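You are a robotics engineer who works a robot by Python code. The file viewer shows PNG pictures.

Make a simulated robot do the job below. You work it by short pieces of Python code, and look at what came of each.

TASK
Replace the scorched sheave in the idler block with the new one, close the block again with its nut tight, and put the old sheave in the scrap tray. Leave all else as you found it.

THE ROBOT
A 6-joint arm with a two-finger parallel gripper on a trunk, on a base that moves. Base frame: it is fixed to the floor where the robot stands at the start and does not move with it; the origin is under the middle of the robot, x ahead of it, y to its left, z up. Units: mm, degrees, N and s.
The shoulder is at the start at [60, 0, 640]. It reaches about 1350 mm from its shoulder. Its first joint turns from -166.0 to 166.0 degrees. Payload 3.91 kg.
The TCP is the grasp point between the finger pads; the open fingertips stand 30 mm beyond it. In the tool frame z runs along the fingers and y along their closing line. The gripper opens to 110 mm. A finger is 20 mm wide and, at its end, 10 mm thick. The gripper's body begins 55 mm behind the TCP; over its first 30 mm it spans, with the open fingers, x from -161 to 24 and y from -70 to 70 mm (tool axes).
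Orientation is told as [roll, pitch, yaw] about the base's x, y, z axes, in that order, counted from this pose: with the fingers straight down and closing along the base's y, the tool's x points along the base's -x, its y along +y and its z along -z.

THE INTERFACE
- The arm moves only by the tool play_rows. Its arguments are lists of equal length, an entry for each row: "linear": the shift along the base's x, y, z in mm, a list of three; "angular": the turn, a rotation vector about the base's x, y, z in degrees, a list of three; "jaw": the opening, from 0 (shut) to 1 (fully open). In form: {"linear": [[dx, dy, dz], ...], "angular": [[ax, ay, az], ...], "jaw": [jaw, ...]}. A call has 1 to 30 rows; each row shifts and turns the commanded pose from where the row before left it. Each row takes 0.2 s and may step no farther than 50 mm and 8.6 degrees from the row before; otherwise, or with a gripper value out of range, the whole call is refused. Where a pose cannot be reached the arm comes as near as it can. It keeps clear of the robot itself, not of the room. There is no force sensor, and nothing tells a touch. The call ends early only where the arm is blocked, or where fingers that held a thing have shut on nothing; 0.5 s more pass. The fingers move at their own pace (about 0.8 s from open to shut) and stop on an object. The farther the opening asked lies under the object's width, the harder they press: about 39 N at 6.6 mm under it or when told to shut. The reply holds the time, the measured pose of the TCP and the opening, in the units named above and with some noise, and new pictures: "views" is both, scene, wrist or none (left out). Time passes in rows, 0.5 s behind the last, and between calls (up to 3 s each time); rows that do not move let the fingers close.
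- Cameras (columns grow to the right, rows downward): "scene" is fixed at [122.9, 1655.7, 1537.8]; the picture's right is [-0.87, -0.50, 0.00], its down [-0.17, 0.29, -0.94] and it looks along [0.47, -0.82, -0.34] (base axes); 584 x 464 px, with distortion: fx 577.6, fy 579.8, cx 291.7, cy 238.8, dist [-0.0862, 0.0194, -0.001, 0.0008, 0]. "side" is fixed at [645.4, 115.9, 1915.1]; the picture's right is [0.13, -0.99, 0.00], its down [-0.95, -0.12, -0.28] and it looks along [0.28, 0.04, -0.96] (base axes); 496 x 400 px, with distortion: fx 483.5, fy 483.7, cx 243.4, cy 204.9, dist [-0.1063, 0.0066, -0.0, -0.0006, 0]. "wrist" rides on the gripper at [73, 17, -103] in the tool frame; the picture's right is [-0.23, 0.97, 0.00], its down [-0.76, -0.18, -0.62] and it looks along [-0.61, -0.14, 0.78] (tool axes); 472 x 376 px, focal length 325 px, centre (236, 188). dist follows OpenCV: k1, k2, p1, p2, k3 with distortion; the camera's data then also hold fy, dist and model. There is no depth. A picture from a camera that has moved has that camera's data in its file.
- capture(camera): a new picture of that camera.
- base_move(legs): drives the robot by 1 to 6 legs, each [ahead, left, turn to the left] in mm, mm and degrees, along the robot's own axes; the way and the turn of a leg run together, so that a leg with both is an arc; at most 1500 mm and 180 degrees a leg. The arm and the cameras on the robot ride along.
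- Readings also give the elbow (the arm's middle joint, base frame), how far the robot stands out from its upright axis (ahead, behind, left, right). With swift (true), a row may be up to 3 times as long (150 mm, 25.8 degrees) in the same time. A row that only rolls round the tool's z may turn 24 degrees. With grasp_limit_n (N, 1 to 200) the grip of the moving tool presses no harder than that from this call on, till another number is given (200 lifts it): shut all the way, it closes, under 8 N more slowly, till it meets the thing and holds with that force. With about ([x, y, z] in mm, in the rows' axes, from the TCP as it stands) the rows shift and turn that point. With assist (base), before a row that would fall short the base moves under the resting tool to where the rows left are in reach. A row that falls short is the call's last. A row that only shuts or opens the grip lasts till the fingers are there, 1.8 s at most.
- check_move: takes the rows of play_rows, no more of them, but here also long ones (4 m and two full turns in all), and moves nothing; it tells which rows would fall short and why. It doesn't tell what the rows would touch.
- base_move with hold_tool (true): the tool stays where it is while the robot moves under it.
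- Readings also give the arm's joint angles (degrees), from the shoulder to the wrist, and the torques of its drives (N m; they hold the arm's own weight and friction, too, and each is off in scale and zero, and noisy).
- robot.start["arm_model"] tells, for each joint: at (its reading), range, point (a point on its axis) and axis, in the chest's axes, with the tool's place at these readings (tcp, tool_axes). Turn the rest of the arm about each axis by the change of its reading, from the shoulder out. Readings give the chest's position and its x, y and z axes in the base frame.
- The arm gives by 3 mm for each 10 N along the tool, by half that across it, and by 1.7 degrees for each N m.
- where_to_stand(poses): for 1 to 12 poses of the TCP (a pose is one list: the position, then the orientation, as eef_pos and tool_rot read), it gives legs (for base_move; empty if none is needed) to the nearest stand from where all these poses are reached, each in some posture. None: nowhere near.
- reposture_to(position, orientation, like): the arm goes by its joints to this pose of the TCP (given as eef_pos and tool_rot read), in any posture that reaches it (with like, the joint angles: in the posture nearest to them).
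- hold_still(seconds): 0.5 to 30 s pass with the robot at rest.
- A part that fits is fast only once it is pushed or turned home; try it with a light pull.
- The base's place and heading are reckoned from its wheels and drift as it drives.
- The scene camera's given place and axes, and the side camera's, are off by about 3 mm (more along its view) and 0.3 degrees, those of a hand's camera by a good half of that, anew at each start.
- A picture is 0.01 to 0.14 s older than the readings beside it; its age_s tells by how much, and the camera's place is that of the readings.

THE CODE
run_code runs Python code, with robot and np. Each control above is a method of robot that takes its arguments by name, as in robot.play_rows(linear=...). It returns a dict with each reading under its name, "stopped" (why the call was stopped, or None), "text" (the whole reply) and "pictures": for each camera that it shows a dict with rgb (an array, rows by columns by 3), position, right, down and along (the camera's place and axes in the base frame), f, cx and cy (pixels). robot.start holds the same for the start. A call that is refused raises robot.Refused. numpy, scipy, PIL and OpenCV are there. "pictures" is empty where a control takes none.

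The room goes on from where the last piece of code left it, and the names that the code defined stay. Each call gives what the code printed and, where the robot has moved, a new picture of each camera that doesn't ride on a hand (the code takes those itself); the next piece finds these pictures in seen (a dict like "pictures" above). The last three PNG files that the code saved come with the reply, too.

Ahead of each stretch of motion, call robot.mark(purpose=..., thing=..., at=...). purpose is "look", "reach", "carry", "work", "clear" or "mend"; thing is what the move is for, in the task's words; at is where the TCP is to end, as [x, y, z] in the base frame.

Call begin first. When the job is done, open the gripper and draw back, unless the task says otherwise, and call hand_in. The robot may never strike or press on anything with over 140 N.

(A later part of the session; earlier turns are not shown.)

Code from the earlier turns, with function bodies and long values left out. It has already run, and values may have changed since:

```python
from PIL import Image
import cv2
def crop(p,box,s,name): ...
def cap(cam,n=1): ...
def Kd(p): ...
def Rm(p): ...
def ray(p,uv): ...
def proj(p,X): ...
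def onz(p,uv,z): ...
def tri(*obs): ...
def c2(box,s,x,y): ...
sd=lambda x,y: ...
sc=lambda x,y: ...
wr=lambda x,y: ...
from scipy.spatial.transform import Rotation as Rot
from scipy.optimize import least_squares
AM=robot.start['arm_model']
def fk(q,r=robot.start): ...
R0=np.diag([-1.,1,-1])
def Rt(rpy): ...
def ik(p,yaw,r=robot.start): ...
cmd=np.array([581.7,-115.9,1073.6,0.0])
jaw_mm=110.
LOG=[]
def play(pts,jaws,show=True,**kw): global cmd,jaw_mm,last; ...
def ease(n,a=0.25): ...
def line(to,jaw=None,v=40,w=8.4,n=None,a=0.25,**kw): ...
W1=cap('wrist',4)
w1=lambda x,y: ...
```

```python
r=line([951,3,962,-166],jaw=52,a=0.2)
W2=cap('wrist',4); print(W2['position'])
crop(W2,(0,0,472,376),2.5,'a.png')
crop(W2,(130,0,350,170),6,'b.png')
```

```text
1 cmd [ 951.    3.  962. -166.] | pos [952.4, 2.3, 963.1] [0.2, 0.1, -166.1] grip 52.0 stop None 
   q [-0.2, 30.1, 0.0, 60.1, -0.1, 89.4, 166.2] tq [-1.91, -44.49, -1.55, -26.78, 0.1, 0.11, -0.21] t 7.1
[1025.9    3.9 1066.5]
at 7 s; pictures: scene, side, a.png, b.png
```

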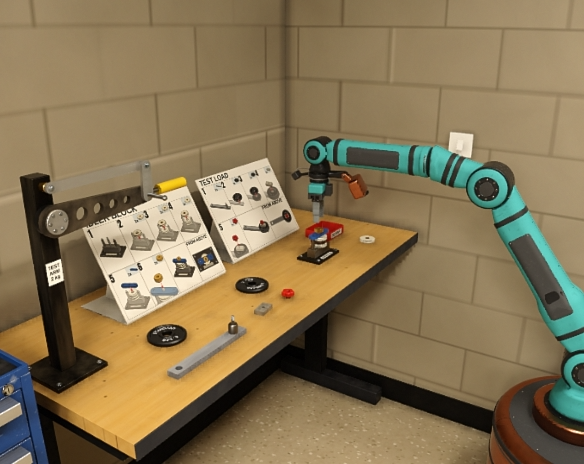

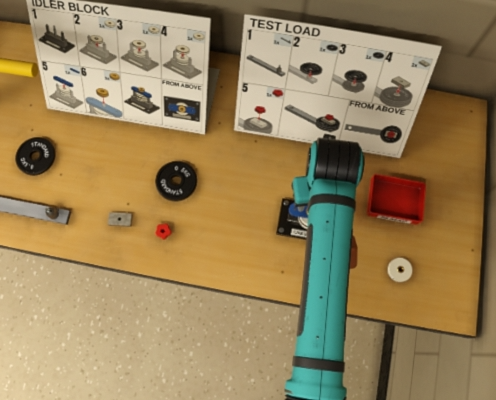

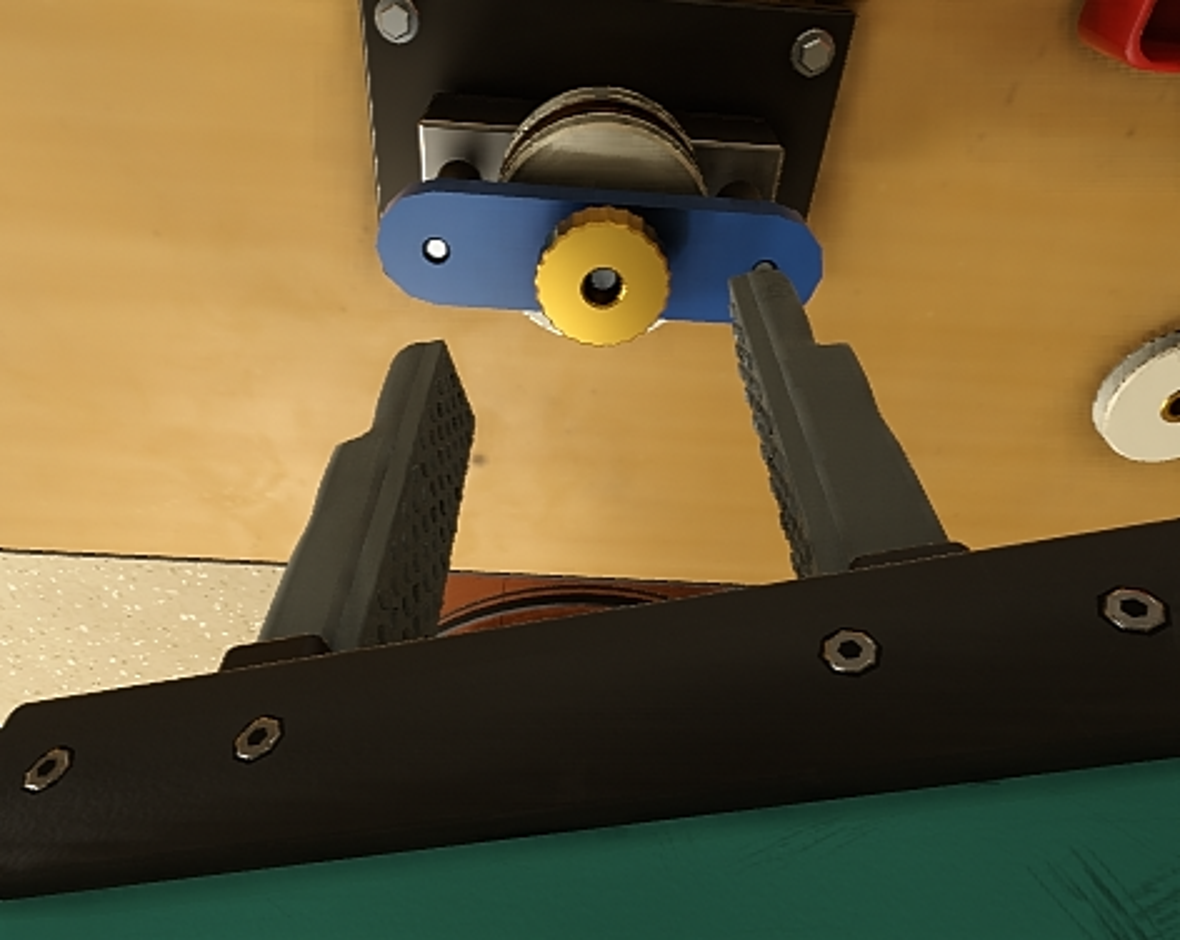

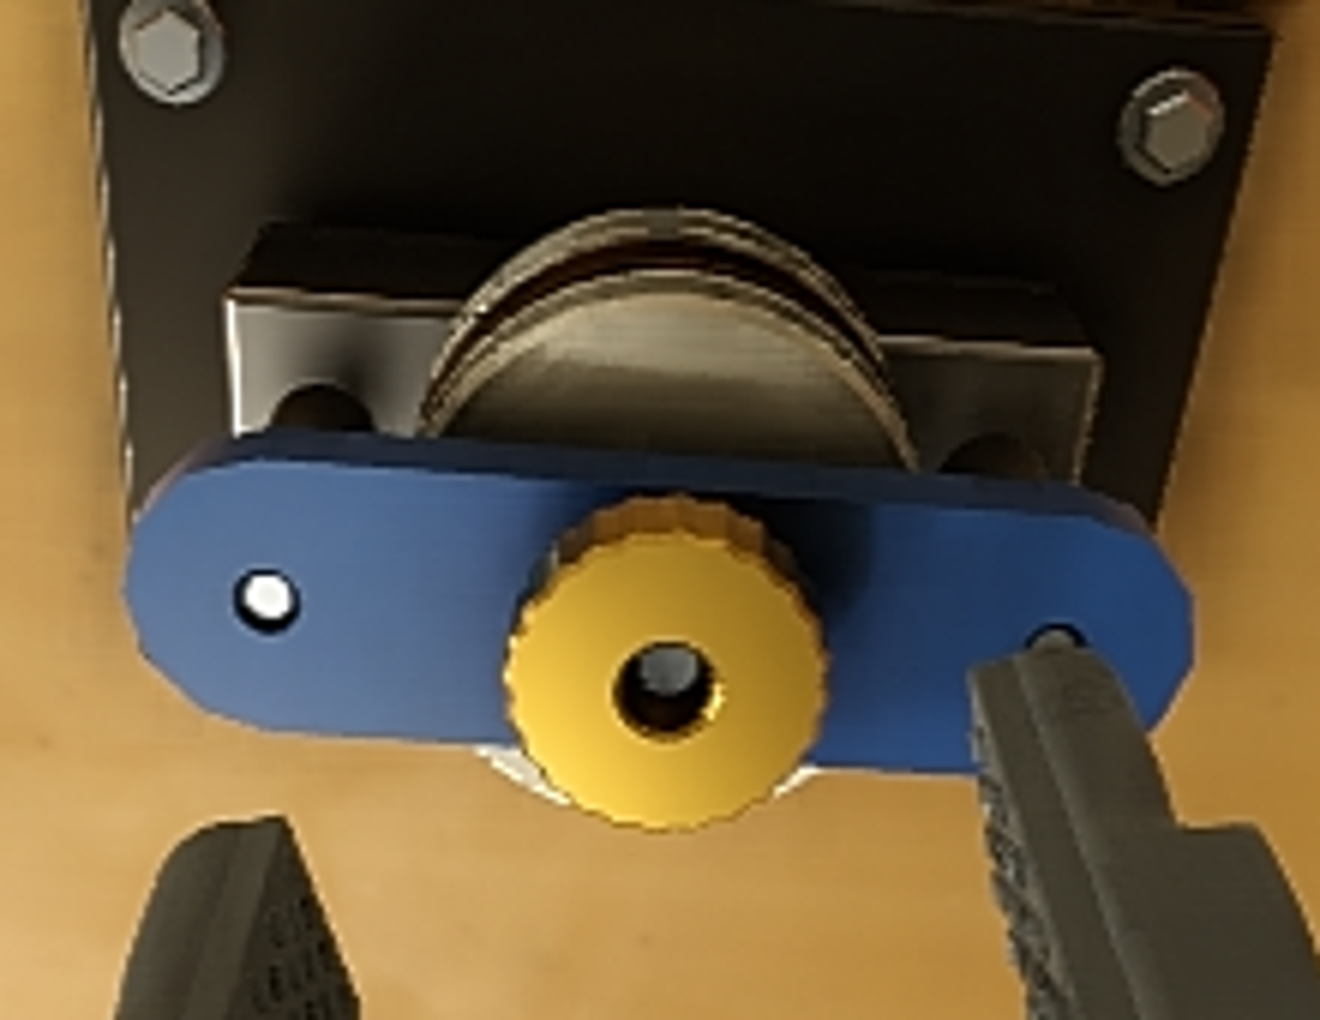

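```python
w2=lambda x,y:(W2,c2((130,0),6,x,y)); w1z=lambda x,y:(W1,c2((160,0),7,x,y))
print('nut',tri(w1z(603,562),w2(668,690)))
print('stud',tri(w1z(595,535),w2(666,664)))
print('plate L hole',tri(w1z(421,113),w2(267,602)))
print('screw far right',tri(w1z(992,617),w2(1178,135)))
for L in LOG:
    r=L['r'];w=L['w'];R=Rt(r['tool_rot'])
    print(R.T@(w['position']-r['eef_pos']), (R.T@Rm(w)).round(4).tolist())
    print('  fk',fk(r['joint angles'],r)[0],fk(r['joint angles'])[0],r['chest position'],r['robot x, y, heading'])
r=robot.start;w=r['pictures']['wrist'];R=Rt(r['tool_rot']);print(R.T@(w['position']-r['eef_pos']), (R.T@Rm(w)).round(4).tolist())
Rc=R.T@Rm(w)
CT=dict(position=np.array([73,17,-103.]),right=Rc[:,0],down=Rc[:,1],along=Rc[:,2],f=324.9,cx=236.,cy=188.)
for uv in [(299,371),(343,447),(896,243),(443,340),(475,416),(729,281)]:
    print(uv,onz(CT,c2((0,0),2.5,*uv),30))
crop(W2,(140,95,340,195),7,'a.png')
crop(W1,(80,80,400,200),4.5,'b.png')
```

```text
nut (array([949.6,   0.3, 908.2]), [0.2, 0.2])
stud (array([949. ,   0.5, 901.5]), [0.4, 0.4])
plate L hole (array([951.3,  37.4, 894.5]), [0.3, 0.3])
screw far right (array([978.4, -56.8, 827.1]), [0.4, 0.4])
[  73.81   16.96 -103.93] [[-0.2265, -0.7623, -0.6063], [0.974, -0.177, -0.1415], [0.0005, -0.6226, 0.7826]]
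  fk [ 942.9     2.85 1010.74] [ 938.12    1.94 1012.38] [64.5, 1.3, 640.5] [-0.5, 2.4, 0.0]
[  71.91   16.46 -103.22] [[-0.2265, -0.7605, -0.6085], [0.974, -0.1753, -0.1434], [0.0024, -0.6252, 0.7805]]
  fk [950.     4.46 967.59] [945.2    3.56 969.35] [64.6, 1.3, 640.5] [-0.5, 2.4, 0.0]
[  72.01   17.97 -102.97] [[-0.2249, -0.7617, -0.6076], [0.9744, -0.1759, -0.1402], [-0.0001, -0.6236, 0.7817]]
(299, 371) [  5.98 -55.64  30.  ]
(343, 447) [-12.77 -54.9   30.  ]
(896, 243) [ 6.57 55.2  30.  ]
(443, 340) [  6.16 -26.64  30.  ]
(475, 416) [-11.5  -26.19  30.  ]
(729, 281) [ 6.  26.5 30. ]
at 7 s; pictures: a.png, b.png
```

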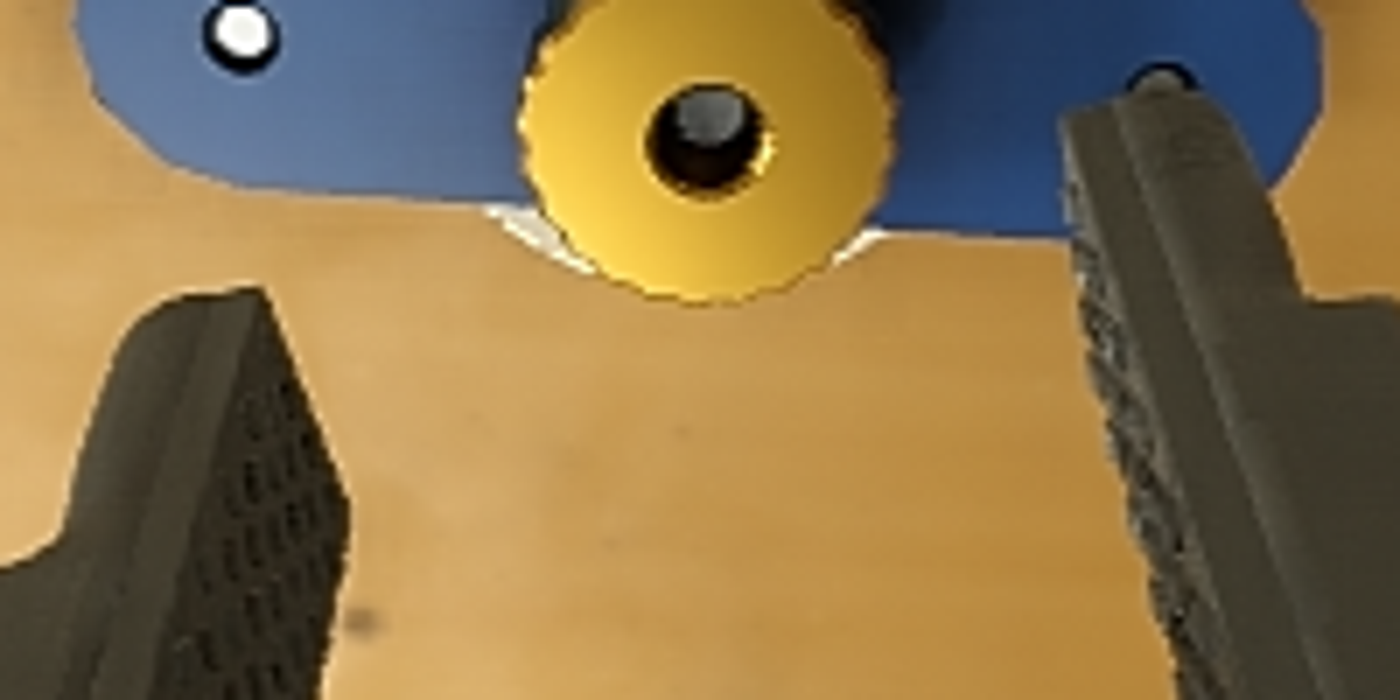

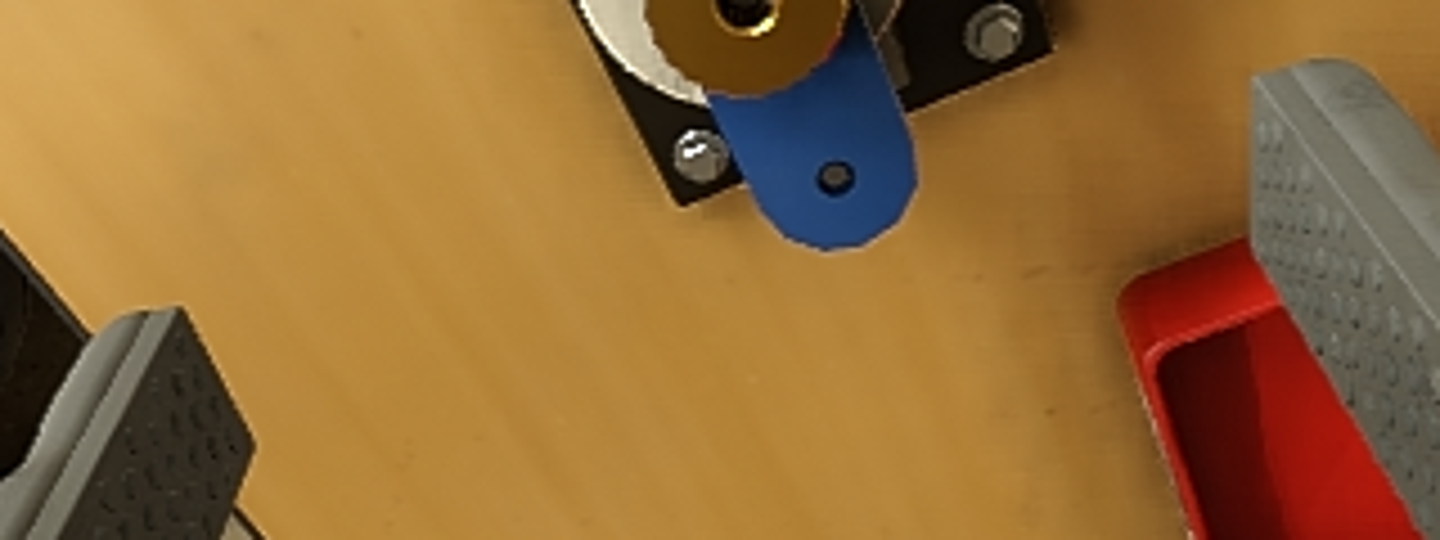

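```python
S2=cap('scene',6)
w2a=lambda x,y:(W2,c2((0,0),2.5,x,y))
def adj(p,dt,dr):
    """shift/turn a camera in its own axes"""
    R=Rm(p); q=dict(p); q['position']=np.array(p['position'])+R@dt
    R2=R@Rot.from_rotvec(np.radians(dr)).as_matrix(); q['right'],q['down'],q['along']=R2.T; return q
OBS={'nut':[w1z(603,562),w2(668,690),sd(377,350)],
 'L':[w1z(421,113),w2(267,602),sd(250,343)],
 'R':[w1z(741,838),w2(1056,654),sd(491,386)],
 'sFR':[w1z(992,617),w2(1178,135)],
 'sFL':[w2(168,52),sd(182,300),sc(192,550)],
 'sNR':[w1z(530,808),sd(494,553),sc(608,477)],
 'cFR':[w1z(1082,637),w2(1273,30),sd(558,341)],
 'knot':[w1(247,152),w2a(480,460),sd(157,785),sc(737,690)],
 'new':[wr(524,572),w1(653,584),sd(985,765),sc(988,335)]}
FING=[((299,371),1,-54.9),((343,447),-1,-54.9),((896,243),1,54.9),((443,340),1,-26),((475,416),-1,-26),((729,281),1,26)]
def BA(OBS,pose_sd=(0.6,0.06),verbose=True):
    names=list(OBS); cams=[]
    for n in names:
        for p,uv in OBS[n]:
            if not any(p is c for c in cams): cams.append(p)
    ci=lambda p:[i for i,c in enumerate(cams) if c is p][0]
    isw=[abs(c['f']-325)<2 for c in cams]
    X0=np.array([tri(*OBS[n])[0] for n in names])
    def unpack(x):
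        m=x[:6]; hw,ch=x[6:8]; cs=x[8:8+6*len(cams)].reshape(-1,6); X=x[8+6*len(cams):].reshape(-1,3)
        cc=[adj(adj(c,a[:3],a[3:]),m[:3],m[3:]) if w else adj(c,a[:3],a[3:]) for c,a,w in zip(cams,cs,isw)]
        return m,hw,ch,cs,X,cc
    def f(x):
        m,hw,ch,cs,X,cc=unpack(x); res=[m[:3]/[1.8,1.8,3],m[3:]/.18,[hw/1,ch/.5]]
        for a,w in zip(cs,isw): res+= [a[:3]/pose_sd[0],a[3:]/pose_sd[1]] if w else [a[:3]/[3,3,5],a[3:]/.3]
        for n,Xi in zip(names,X):
            for p,uv in OBS[n]: i=ci(p); res.append((proj(cc[i],Xi)[0]-uv-(0.5 if isw[i] else 0))/(.35 if isw[i] else .45))
        ct=adj(CT,m[:3],m[3:])
        for uv,sx,y in FING: res.append((proj(ct,[sx*(9.5+hw),y+np.sign(y)*ch,30])[0]-c2((0,0),2.5,*uv)-.5)/.8)
        return np.concatenate(res)
    s=least_squares(f,np.r_[np.zeros(8+6*len(cams)),X0.ravel()])
    m,hw,ch,cs,X,cc=unpack(s.x); sdv=np.sqrt(np.diag(np.linalg.inv(s.jac.T@s.jac)))
    if verbose:
        print('chi2',2*s.cost,'dof',len(s.fun)-len(s.x),'mount',m,'tool',Rc@m[:3],hw,ch); print(cs)
        for i,n in enumerate(names): print(n,X[i],sdv[8+6*len(cams)+3*i:][:3])
    return m,dict(zip(names,X)),cams,cc
M,PTS,_,_=BA(OBS)
crop(S2,(295,195,345,270),12,'a.png')
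```

```text
chi2 21.2748062108281 dof 41 mount [-0.97 -2.25 -2.2   0.06  0.01  0.09] tool [ 3.27 -0.24 -0.31] -0.27855411762746474 0.46257404751546494
[[-0.14  0.32 -0.06 -0.02 -0.02  0.01]
 [-0.03 -0.32 -0.14  0.01  0.01 -0.02]
 [ 0.39  1.12  2.04 -0.12  0.05 -0.  ]
 [ 0.94  0.79 -0.12 -0.29  0.31  0.03]
 [ 0.1  -0.11  0.02  0.01  0.01 -0.  ]]
nut [949.37   0.7  901.24] [0.6  0.53 1.26]
L [951.3   39.3  887.25] [0.6  0.54 1.3 ]
R [946.84 -37.88 887.05] [0.64 0.66 1.41]
sFR [979.23 -59.58 815.44] [0.65 0.92 2.49]
sFL [985.84  57.99 813.08] [0.68 0.75 2.04]
sNR [911.39 -56.04 812.33] [0.74 0.88 2.03]
cFR [989.18 -70.33 809.48] [0.64 0.94 2.39]
knot [822.38  47.21 800.52] [0.94 0.62 1.66]
new [ 860.85 -223.63  810.49] [0.8  0.84 1.58]
at 7 s; pictures: a.png
```

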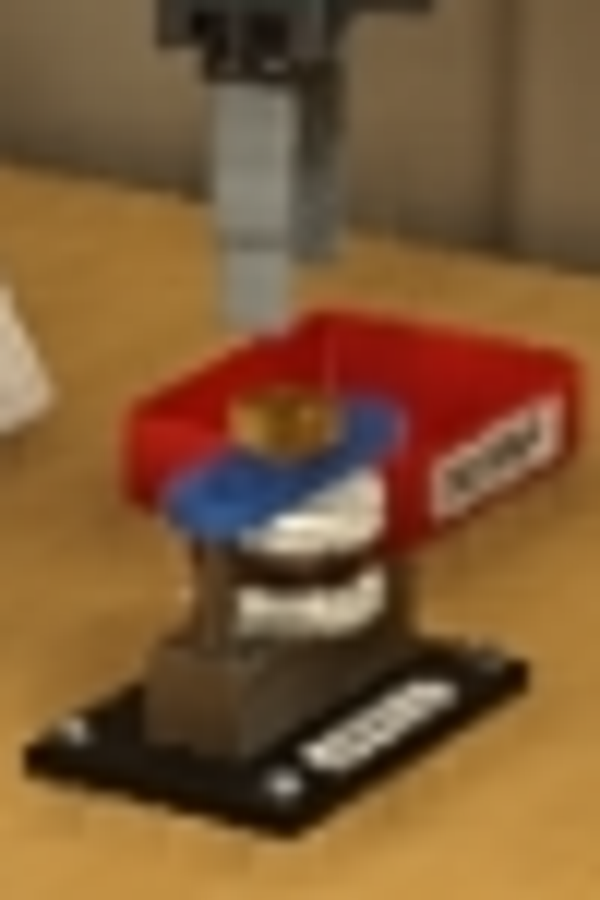

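```python
def fix(p):
    q=adj(p,M[:3],M[3:]); q['cx']=p['cx']-.5; q['cy']=p['cy']-.5; return q
def tcp_of(w):
    R=Rm(w)@Rc.T
    return w['position']-R@np.array([73,17,-103.]), Rot.from_matrix(R@R0.T).as_euler('xyz',degrees=True)
print(tcp_of(W2),onz(fix(W2),w2(668,690)[1],901.2))
robot.mark(purpose='reach',thing='nut of the idler block',at=[949.3,1,919])
r=line([949.3,1.0,918.8,-166],v=15)
W3=cap('wrist',4); print(tcp_of(W3))
def overlay(p,box,s,name,circles=[],pts=[]):
    im=np.array(Image.fromarray(p['rgb']).crop(box).resize((int((box[2]-box[0])*s),int((box[3]-box[1])*s)),Image.BICUBIC))
    cols=[(255,0,0),(0,255,0),(255,0,255),(0,255,255),(255,255,255),(255,128,0)]
    for i,(c,rad) in enumerate(circles):
        t=np.linspace(0,2*np.pi,max(24,int(rad*3)),endpoint=False)
        uv=(proj(p,np.array(c)+rad*np.c_[np.cos(t),np.sin(t),0*t])-box[:2]+.5)*s
        for u in uv: cv2.circle(im,(int(u[0]),int(u[1])),1,cols[i%6],-1)
    for X in pts:
        u=((proj(p,X)-box[:2]+.5)*s)[0]; cv2.drawMarker(im,(int(u[0]),int(u[1])),(255,0,0),cv2.MARKER_CROSS,12,1)
    Image.fromarray(im).save(name)
T=tcp_of(W3)[0]
overlay(fix(W3),(130,60,350,240),6,'a.png',[([T[0],T[1],901.2],15),([T[0],T[1],901.2],5),(PTS['L'],3.2)])
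crop(W3,(0,0,472,376),2.5,'b.png')
```

```text
(array([951.  ,   2.94, 963.47]), array([   0.03,    0.02, -166.19])) [948.91   0.65 901.2 ]
2 cmd [ 949.3    1.   918.8 -166. ] | pos [949.8, 0.0, 919.1] [0.1, 0.2, -166.0] grip 52.0 stop None 
   q [0.0, 29.6, 0.0, 65.5, 0.0, 84.5, 166.0] tq [-1.86, -45.53, -1.32, -26.69, 0.01, 0.17, -0.22] t 8.3
(array([949.39,   1.  , 919.35]), array([   0.01,    0.19, -166.15]))
at 8 s; pictures: scene, side, a.png, b.png
```

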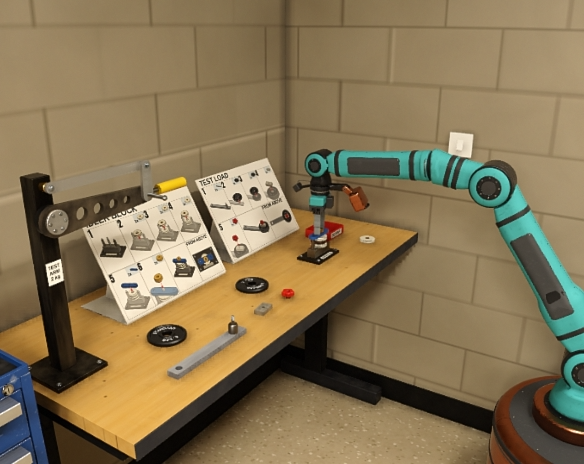

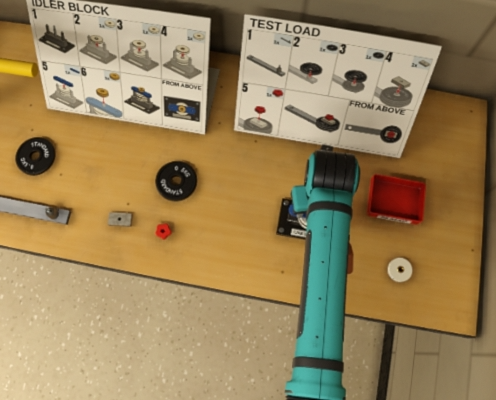

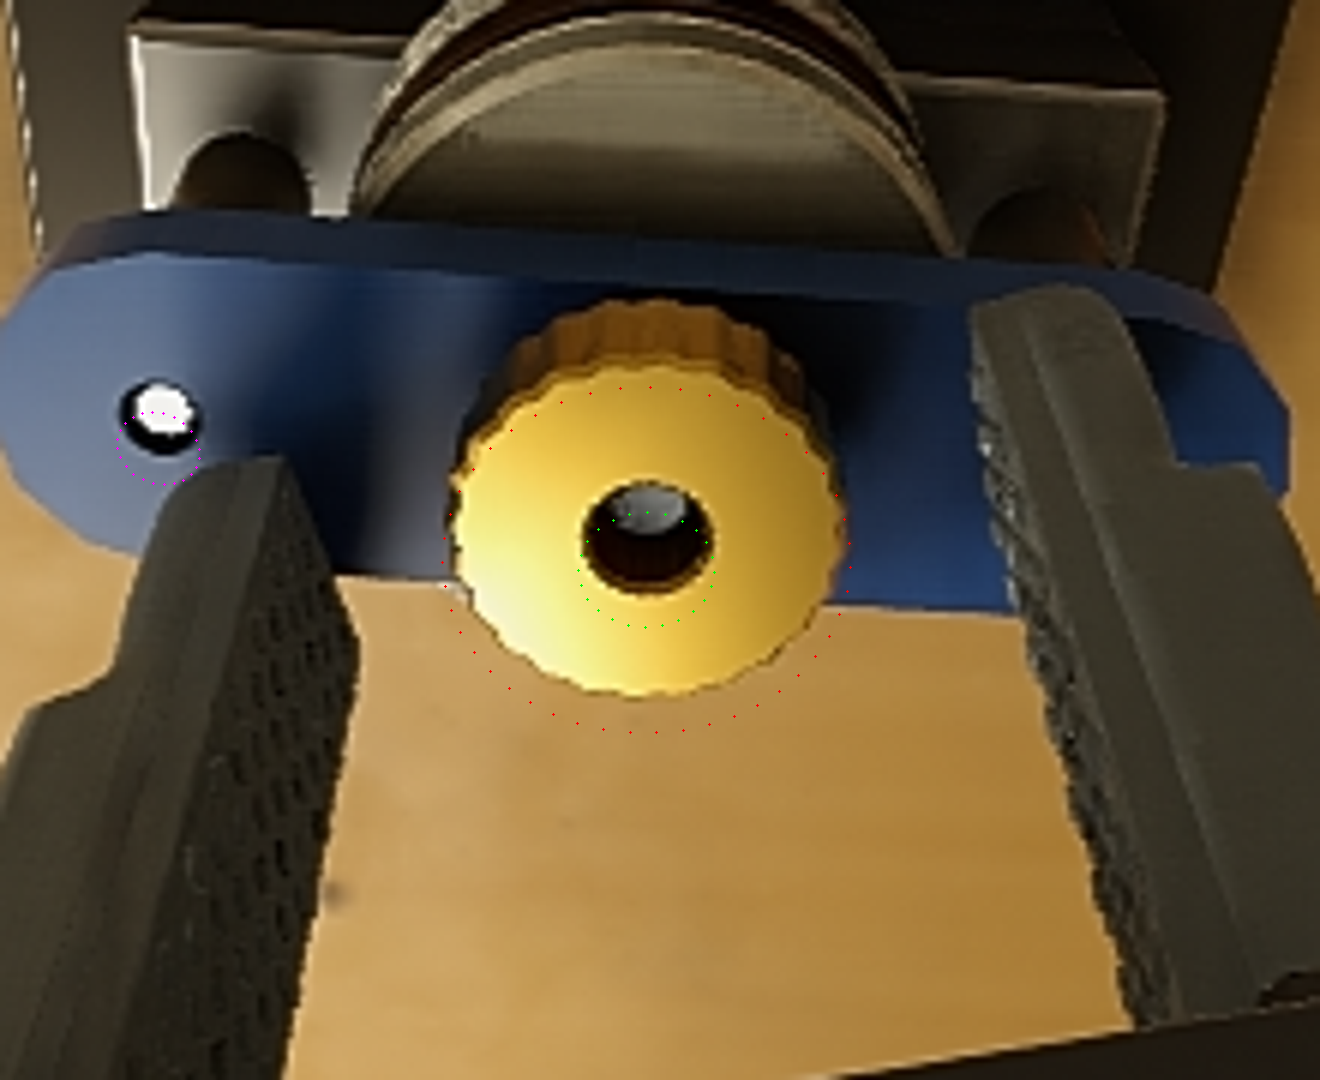

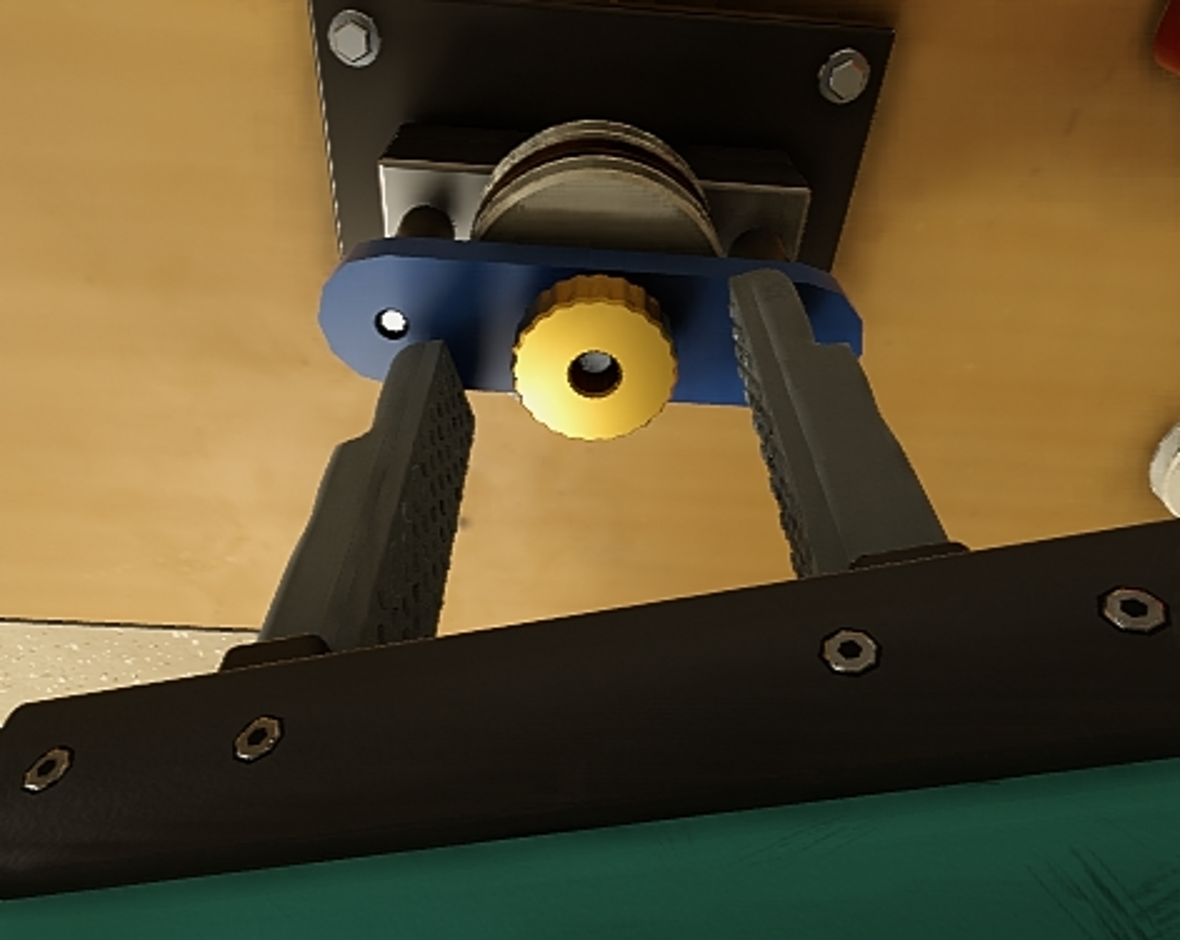

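```python
w3=lambda x,y:(W3,c2((130,60),6,x,y)); w3a=lambda x,y:(W3,c2((0,0),2.5,x,y))
OBS['nut'].append(w3(649,538)); OBS['L'].append(w3(161,417)); OBS['sFR'].append(w3a(847,79)); OBS['sFL'].append(w3a(351,41)); OBS['cFR'].append(w3a(894,31)); OBS['knot'].append(w3a(464,523))
OBS['bL']=[w2(226,295),w3(132,35)]; OBS['bR']=[w2(1101,353),w3(1166,93)]
OBS['stud']=[w1z(595,535),w2(666,664),w3(648,506)]
for sdv in [(0.6,.06),(1.2,.12)]:
    M_,P_,cams,cc=BA(OBS,sdv)
    for c,q in zip(cams,cc):
        if abs(c['f']-325)<2:
            print('shift',q['position']-adj(c,M_[:3],M_[3:])['position'])
print(LOG[-1]['r']['chest position'],LOG[-1]['r']['chest axes'],W3['age_s'])
print(fk(LOG[-1]['r']['joint angles'],LOG[-1]['r'])[0])
```

```text
chi2 49.9405066141868 dof 58 mount [-1.01 -2.02 -2.37  0.14  0.02  0.12] tool [ 3.2  -0.3  -0.59] -0.2820209623728125 0.5090574846231491
[[ 0.02 -0.07  0.07  0.   -0.    0.01]
 [-0.05 -1.2   0.27  0.03  0.02 -0.04]
 [ 0.38  1.26  1.01 -0.12  0.03 -0.05]
 [ 0.11  1.24 -0.61 -0.03 -0.01  0.04]
 [ 0.93  1.16 -0.85 -0.32  0.3   0.  ]
 [ 0.05 -0.18  0.03  0.02  0.    0.  ]]
nut [949.67   0.66 899.6 ] [0.56 0.42 1.06]
L [951.62  39.46 885.35] [0.55 0.45 1.08]
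R [947.18 -38.04 885.74] [0.6  0.56 1.3 ]
sFR [979.85 -59.99 812.95] [0.6  0.79 2.25]
sFL [986.44  58.32 811.32] [0.6  0.66 1.88]
sNR [911.65 -56.24 810.59] [0.71 0.83 1.96]
cFR [989.73 -70.39 808.15] [0.57 0.83 2.19]
knot [822.05  47.31 798.2 ] [0.91 0.54 1.5 ]
new [ 861.17 -223.9   809.23] [0.77 0.82 1.5 ]
bL [967.02  48.99 839.21] [1.58 1.22 5.03]
bR [960.22 -50.57 832.24] [1.99 1.64 6.05]
stud [949.05   0.82 893.33] [0.58 0.42 1.12]
shift [ 0.02  0.   -0.09]
shift [ 0.77  0.06 -0.95]
shift [-0.59 -0.12  1.25]
shift [-0.11  0.08 -0.13]
chi2 39.94804149132257 dof 58 mount [-0.95 -2.16 -2.08  0.1  -0.    0.13] tool [ 3.12 -0.25 -0.28] -0.3056397916302605 0.43962251939895586
[[ 0.16 -0.07  0.04  0.01 -0.01  0.01]
 [-0.08 -1.28  0.24  0.02  0.05 -0.07]
 [ 0.42  1.17  1.46 -0.12  0.04 -0.02]
 [ 0.14  1.38 -0.93 -0.03 -0.02  0.07]
 [ 0.91  1.03 -0.6  -0.32  0.3   0.02]
 [ 0.14 -0.33  0.05  0.03  0.01  0.  ]]
nut [949.77   0.64 899.9 ] [0.86 0.73 1.4 ]
L [951.72  39.35 885.68] [0.84 0.74 1.42]
R [947.26 -37.98 885.94] [0.89 0.84 1.6 ]
sFR [979.82 -59.83 813.58] [0.91 1.06 2.57]
sFL [986.38  58.17 811.7 ] [0.88 0.91 2.1 ]
sNR [911.72 -56.2  810.91] [0.99 1.04 2.16]
cFR [989.66 -70.2  808.79] [0.89 1.1  2.52]
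knot [822.32  47.22 798.7 ] [1.17 0.82 1.77]
new [ 861.12 -223.86  809.26] [1.09 1.21 1.83]
bL [966.99  48.89 839.44] [1.73 1.38 5.21]
bR [960.84 -49.98 834.57] [2.12 1.78 6.18]
stud [949.15   0.8  893.65] [0.87 0.73 1.46]
shift [ 0.16 -0.05 -0.08]
shift [ 0.85  0.1  -0.98]
shift [-0.5  -0.15  1.58]
shift [-0.19  0.19 -0.24]
[64.6, 1.3, 640.5] [[1.0, 0.0, -0.0054], [0.0, 1.0, 0.0], [0.0054, 0.0, 1.0]] 0.123
[947.35   1.71 923.7 ]
at 8 s; pictures: none, as the robot has not moved
```

```python
W3b=cap('wrist',4); print(tcp_of(W3b),W3b['age_s'])
T=tcp_of(W3b)[0]
overlay(fix(W3b),(130,60,350,240),6,'a.png',[([T[0],T[1],901.2],15),([T[0],T[1],901.2],5),(PTS['L'],3.2)])
for L in LOG: print(tcp_of(L['w']))
print(np.abs(W3b['rgb'].astype(int)-W3['rgb']).mean())
```

```text
(array([949.39,   1.  , 919.35]), array([   0.01,    0.19, -166.15])) 0.123
(array([ 943.86,    2.6 , 1006.73]), array([  -0.02,   -0.02, -104.9 ]))
(array([951.  ,   2.94, 963.47]), array([   0.03,    0.02, -166.19]))
(array([949.39,   1.  , 919.35]), array([   0.01,    0.19, -166.15]))
4.694958453540089
at 8 s; pictures: a.png
```

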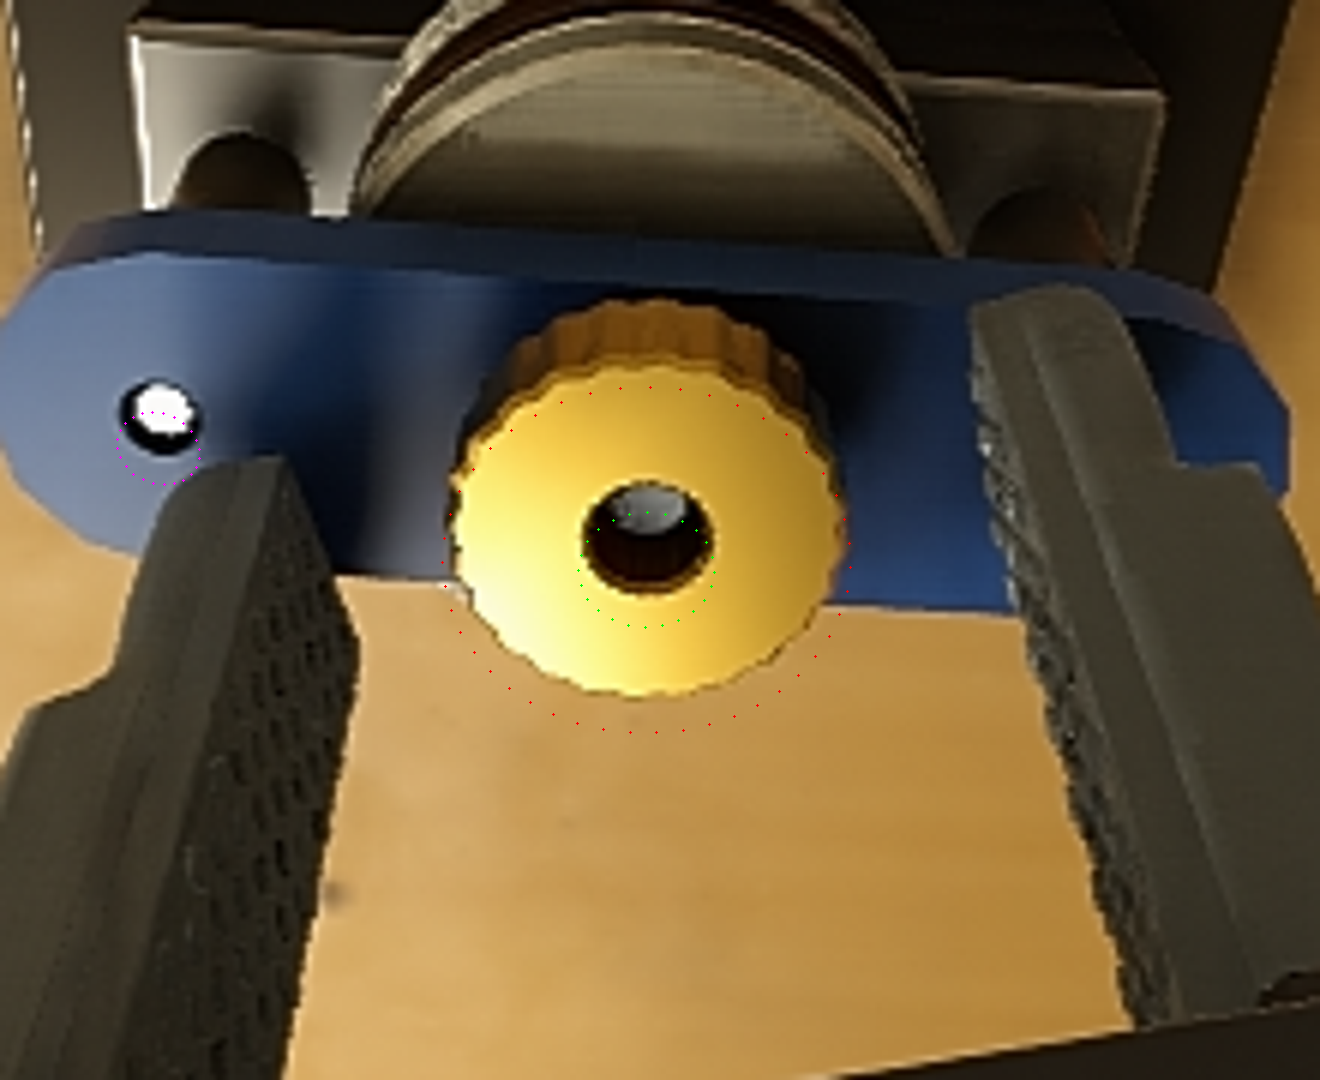

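```python
def rest(s=0.5):
    global last
    r=robot.hold_still(seconds=s); last=r
    w=cap('wrist',4)
    LOG.append(dict(cmd=cmd.copy(),jaw=jaw_mm,r={k:v for k,v in r.items() if k!='pictures'},w=w))
    print(len(LOG)-1,'rest',r['eef_pos'],r['tool_rot'],r['grip_width'],'camtcp',*tcp_of(w),'tq',r['joint torques'])
    return w
W3b=rest()
T=tcp_of(W3b)[0]
overlay(fix(W3b),(130,60,350,240),6,'a.png',[([T[0],T[1],901.2],15),([T[0],T[1],901.2],5),(PTS['L'],3.2)])
```

```text
3 rest [949.8, -0.1, 919.2] [0.1, 0.1, -166.0] 52.0 camtcp [949.44   0.88 919.39] [   0.01    0.16 -166.15] tq [-2.37, -44.87, -1.41, -26.68, 0.06, 0.25, -0.23]
at 9 s; pictures: scene, side, a.png
```

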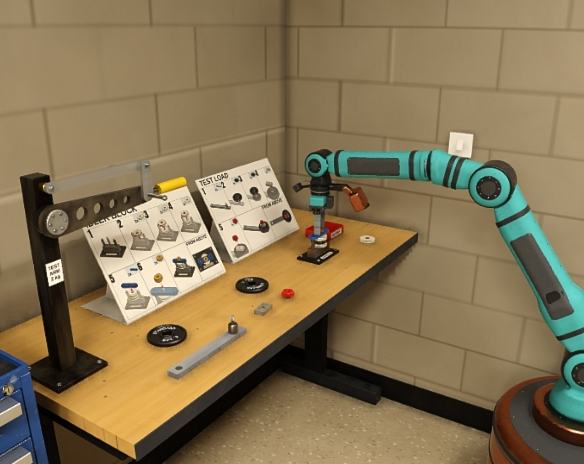

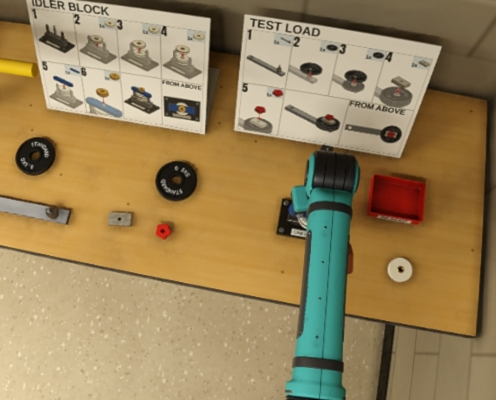

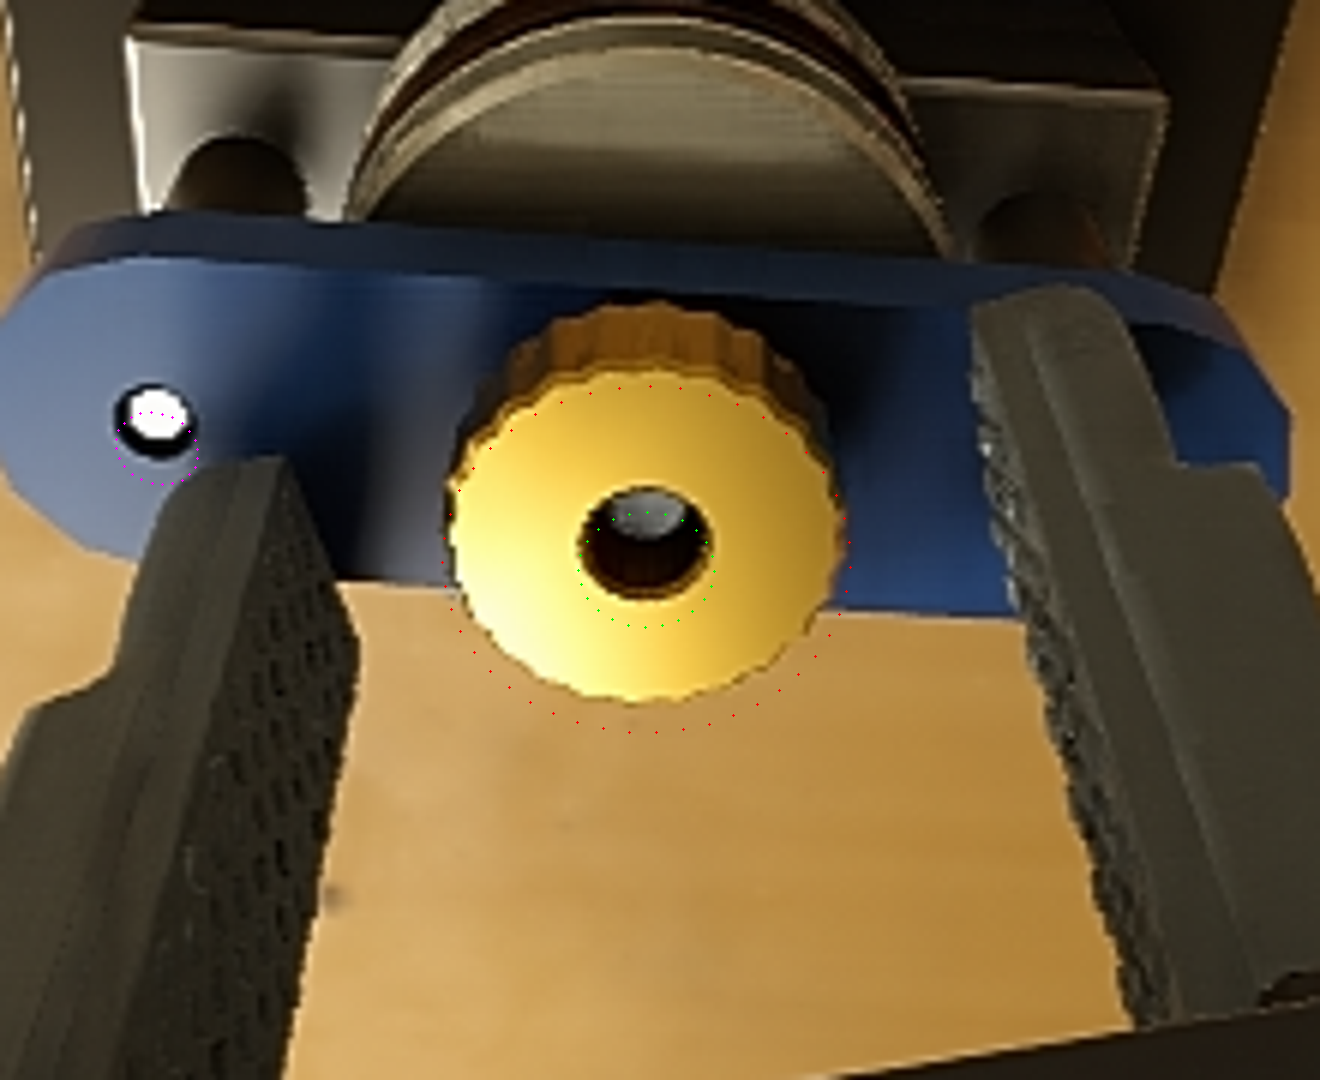

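```python
p=[949.8,0.8,917.8,-166]
r=play([p,p],[44,0])
W4=cap('wrist',4); print(tcp_of(W4))
robot.mark(purpose='work',thing='nut of the idler block (unscrew)',at=[949.8,0.8,917.8])
r=line([949.8,0.8,917.8,14],w=20,a=0.3)
W5=rest()
crop(W4,(110,0,370,220),5,'a.png');crop(W5,(110,0,370,220),5,'b.png')
```

```text
4 cmd [ 949.8    0.8  917.8 -166. ] | pos [949.8, -0.3, 919.1] [0.1, 0.1, -166.1] grip 29.0 stop None 
   q [0.0, 29.8, 0.0, 65.2, 0.0, 84.7, 166.1] tq [-0.98, -43.11, -0.96, -24.82, -0.04, -0.04, -0.21] t 9.8
(array([949.21,   2.04, 920.05]), array([  -0.01,    0.04, -166.22]))
5 cmd [949.8   0.8 917.8  14. ] | pos [950.7, 0.5, 919.7] [0.0, -0.3, 13.8] grip 29.0 stop None 
   q [0.0, 29.8, 0.0, 65.2, 0.0, 84.5, -13.8] tq [-5.17, -44.16, -1.23, -23.12, 0.89, 0.73, -0.17] t 12.8
6 rest [950.7, 0.5, 919.7] [0.0, -0.3, 13.8] 29.0 camtcp [952.31   1.06 919.79] [ 0.02 -0.15 13.62] tq [-5.27, -44.31, -1.02, -23.29, 0.9, 0.77, -0.3]
at 13 s; pictures: scene, side, a.png, b.png
```

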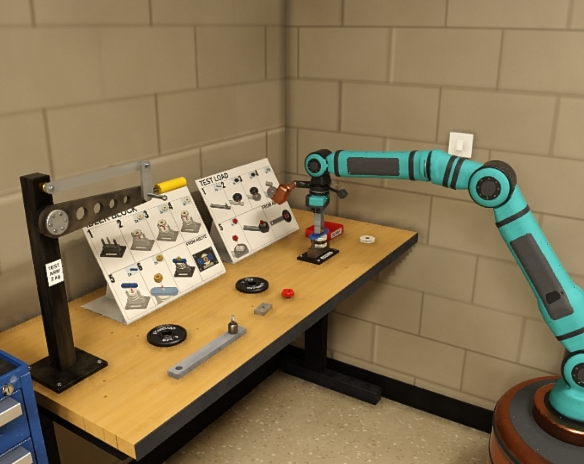

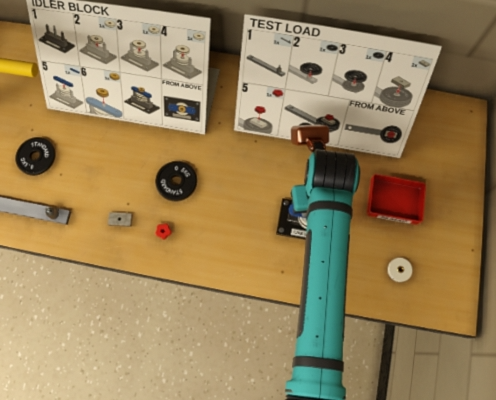

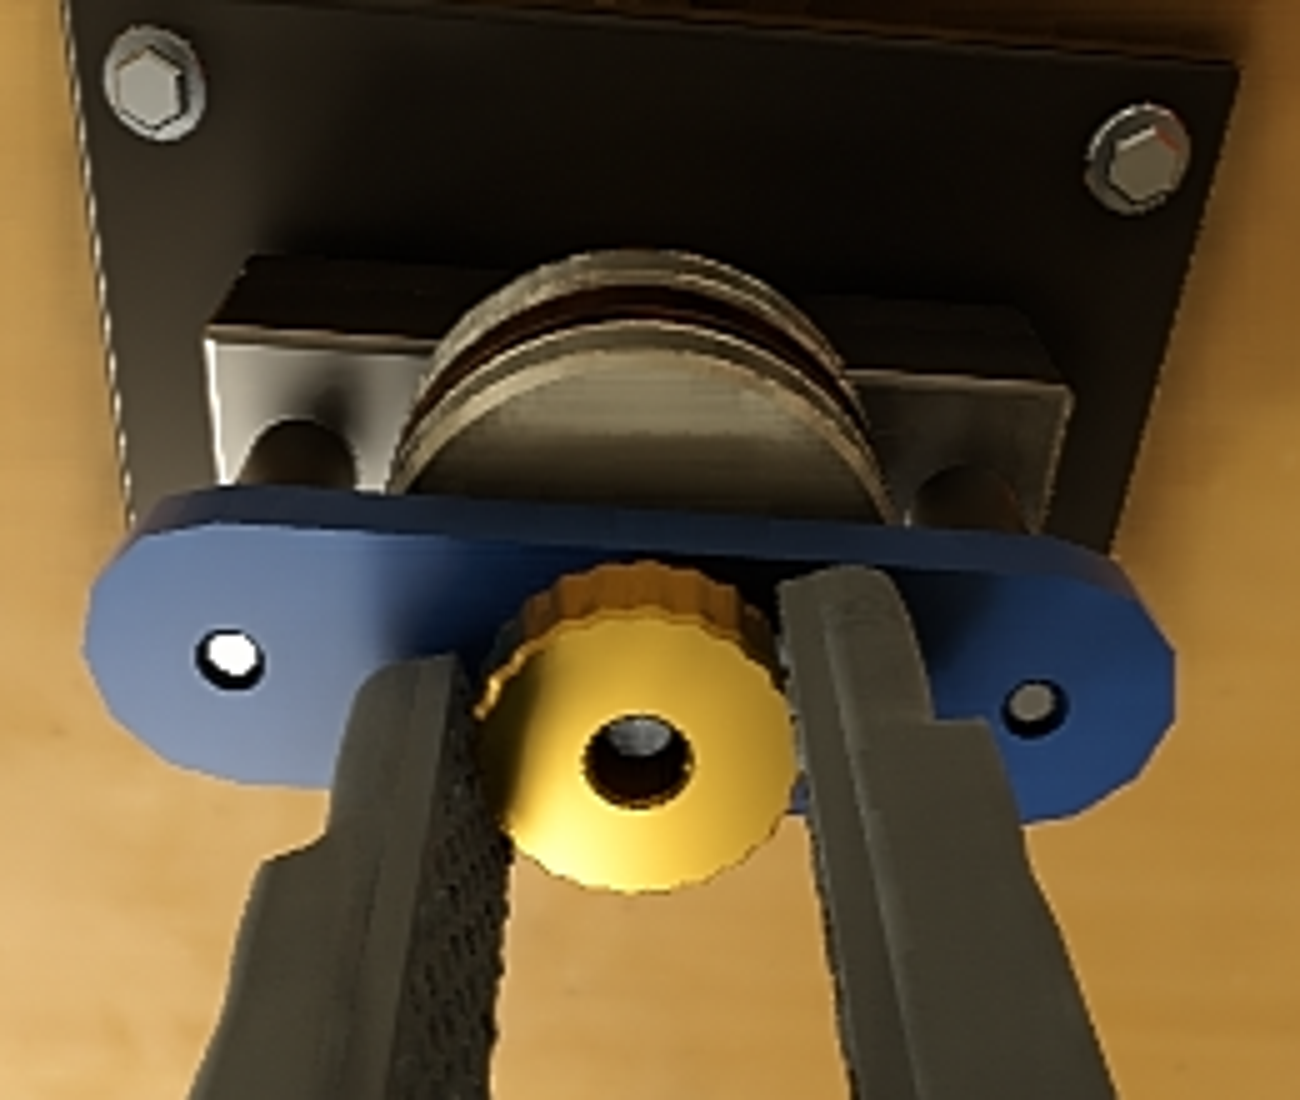

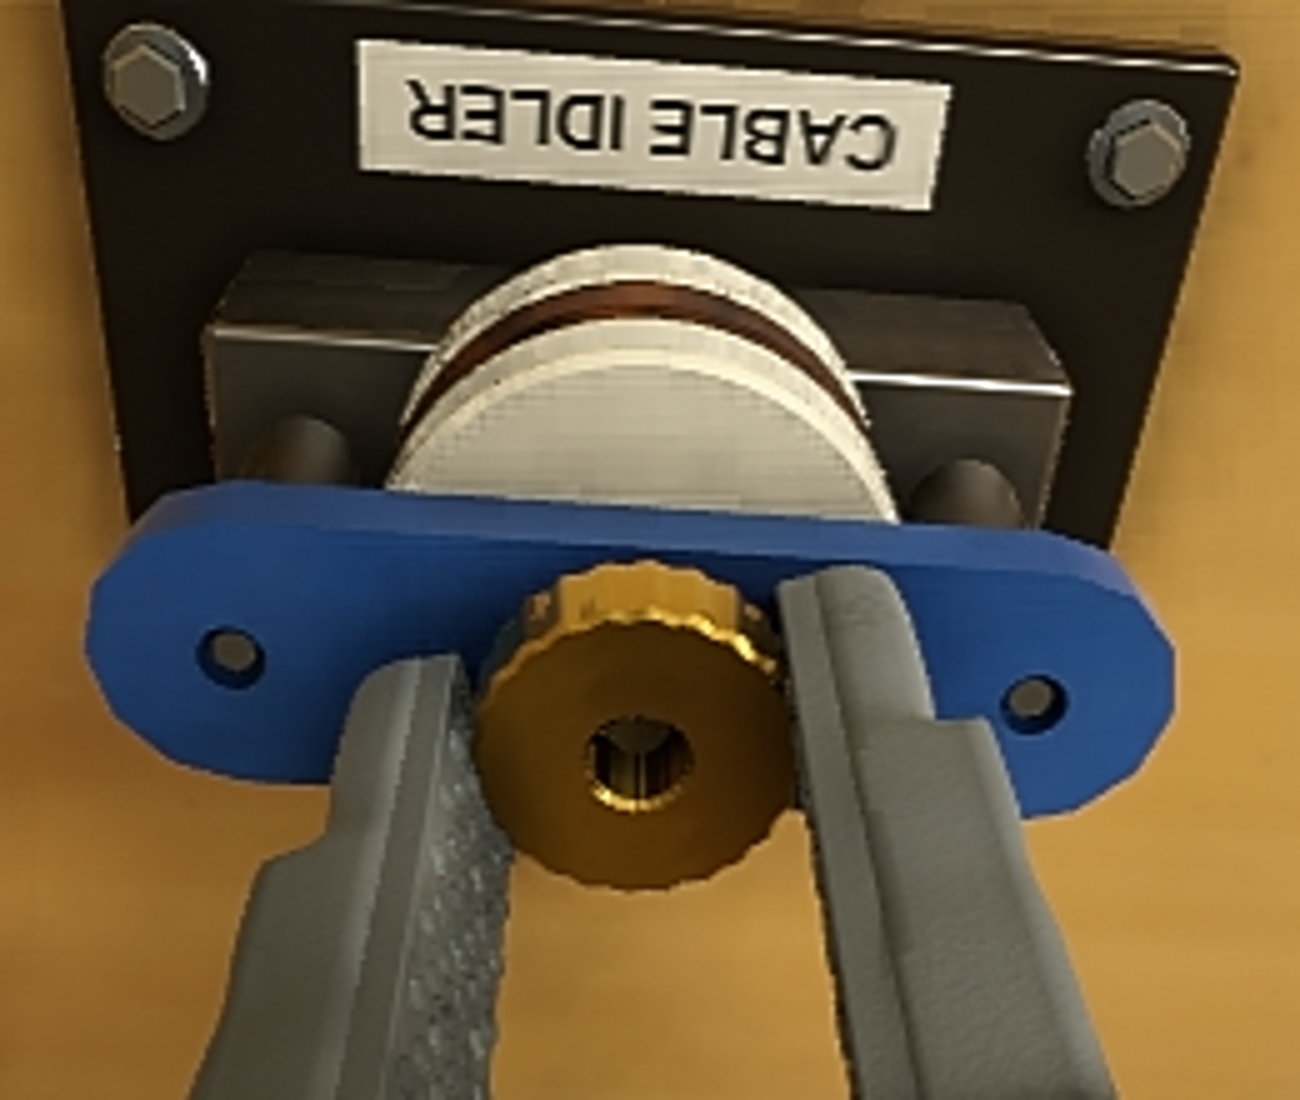

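```python
def twist_rows(start,yaw,dz=0,dxy=(0,0),w=23,a=0.25):
    d=yaw-start[3]; n=max(2,int(np.ceil(abs(d)/w/(1-a)))); s=ease(n,a)
    st=np.diff(np.r_[0,s])*abs(d); ok=(st<=8.55).astype(float)
    u=np.cumsum(ok)/ok.sum()
    return np.c_[start[0]+u*dxy[0],start[1]+u*dxy[1],start[2]+u*dz,start[3]+s*d]
rows=twist_rows(cmd,166,3.0,(0.2,0.2))
r=play(np.vstack([rows,rows[-1]]),[0]*(len(rows)+1))
W6=cap('wrist',4); print(tcp_of(W6))
crop(W6,(110,0,370,220),5,'a.png')
```

```text
7 cmd [950.    1.  920.8 166. ] | pos [950.5, -1.3, 920.2] [0.0, -0.2, 166.3] grip 29.0 stop None 
   q [0.0, 29.8, 0.0, 65.1, 0.0, 85.0, -166.3] tq [-4.3, -45.83, -1.39, -27.86, 0.7, -0.61, -0.25] t 15.5
(array([949.34,   1.54, 920.51]), array([  0.09,  -0.11, 166.18]))
at 15 s; pictures: scene, side, a.png
```

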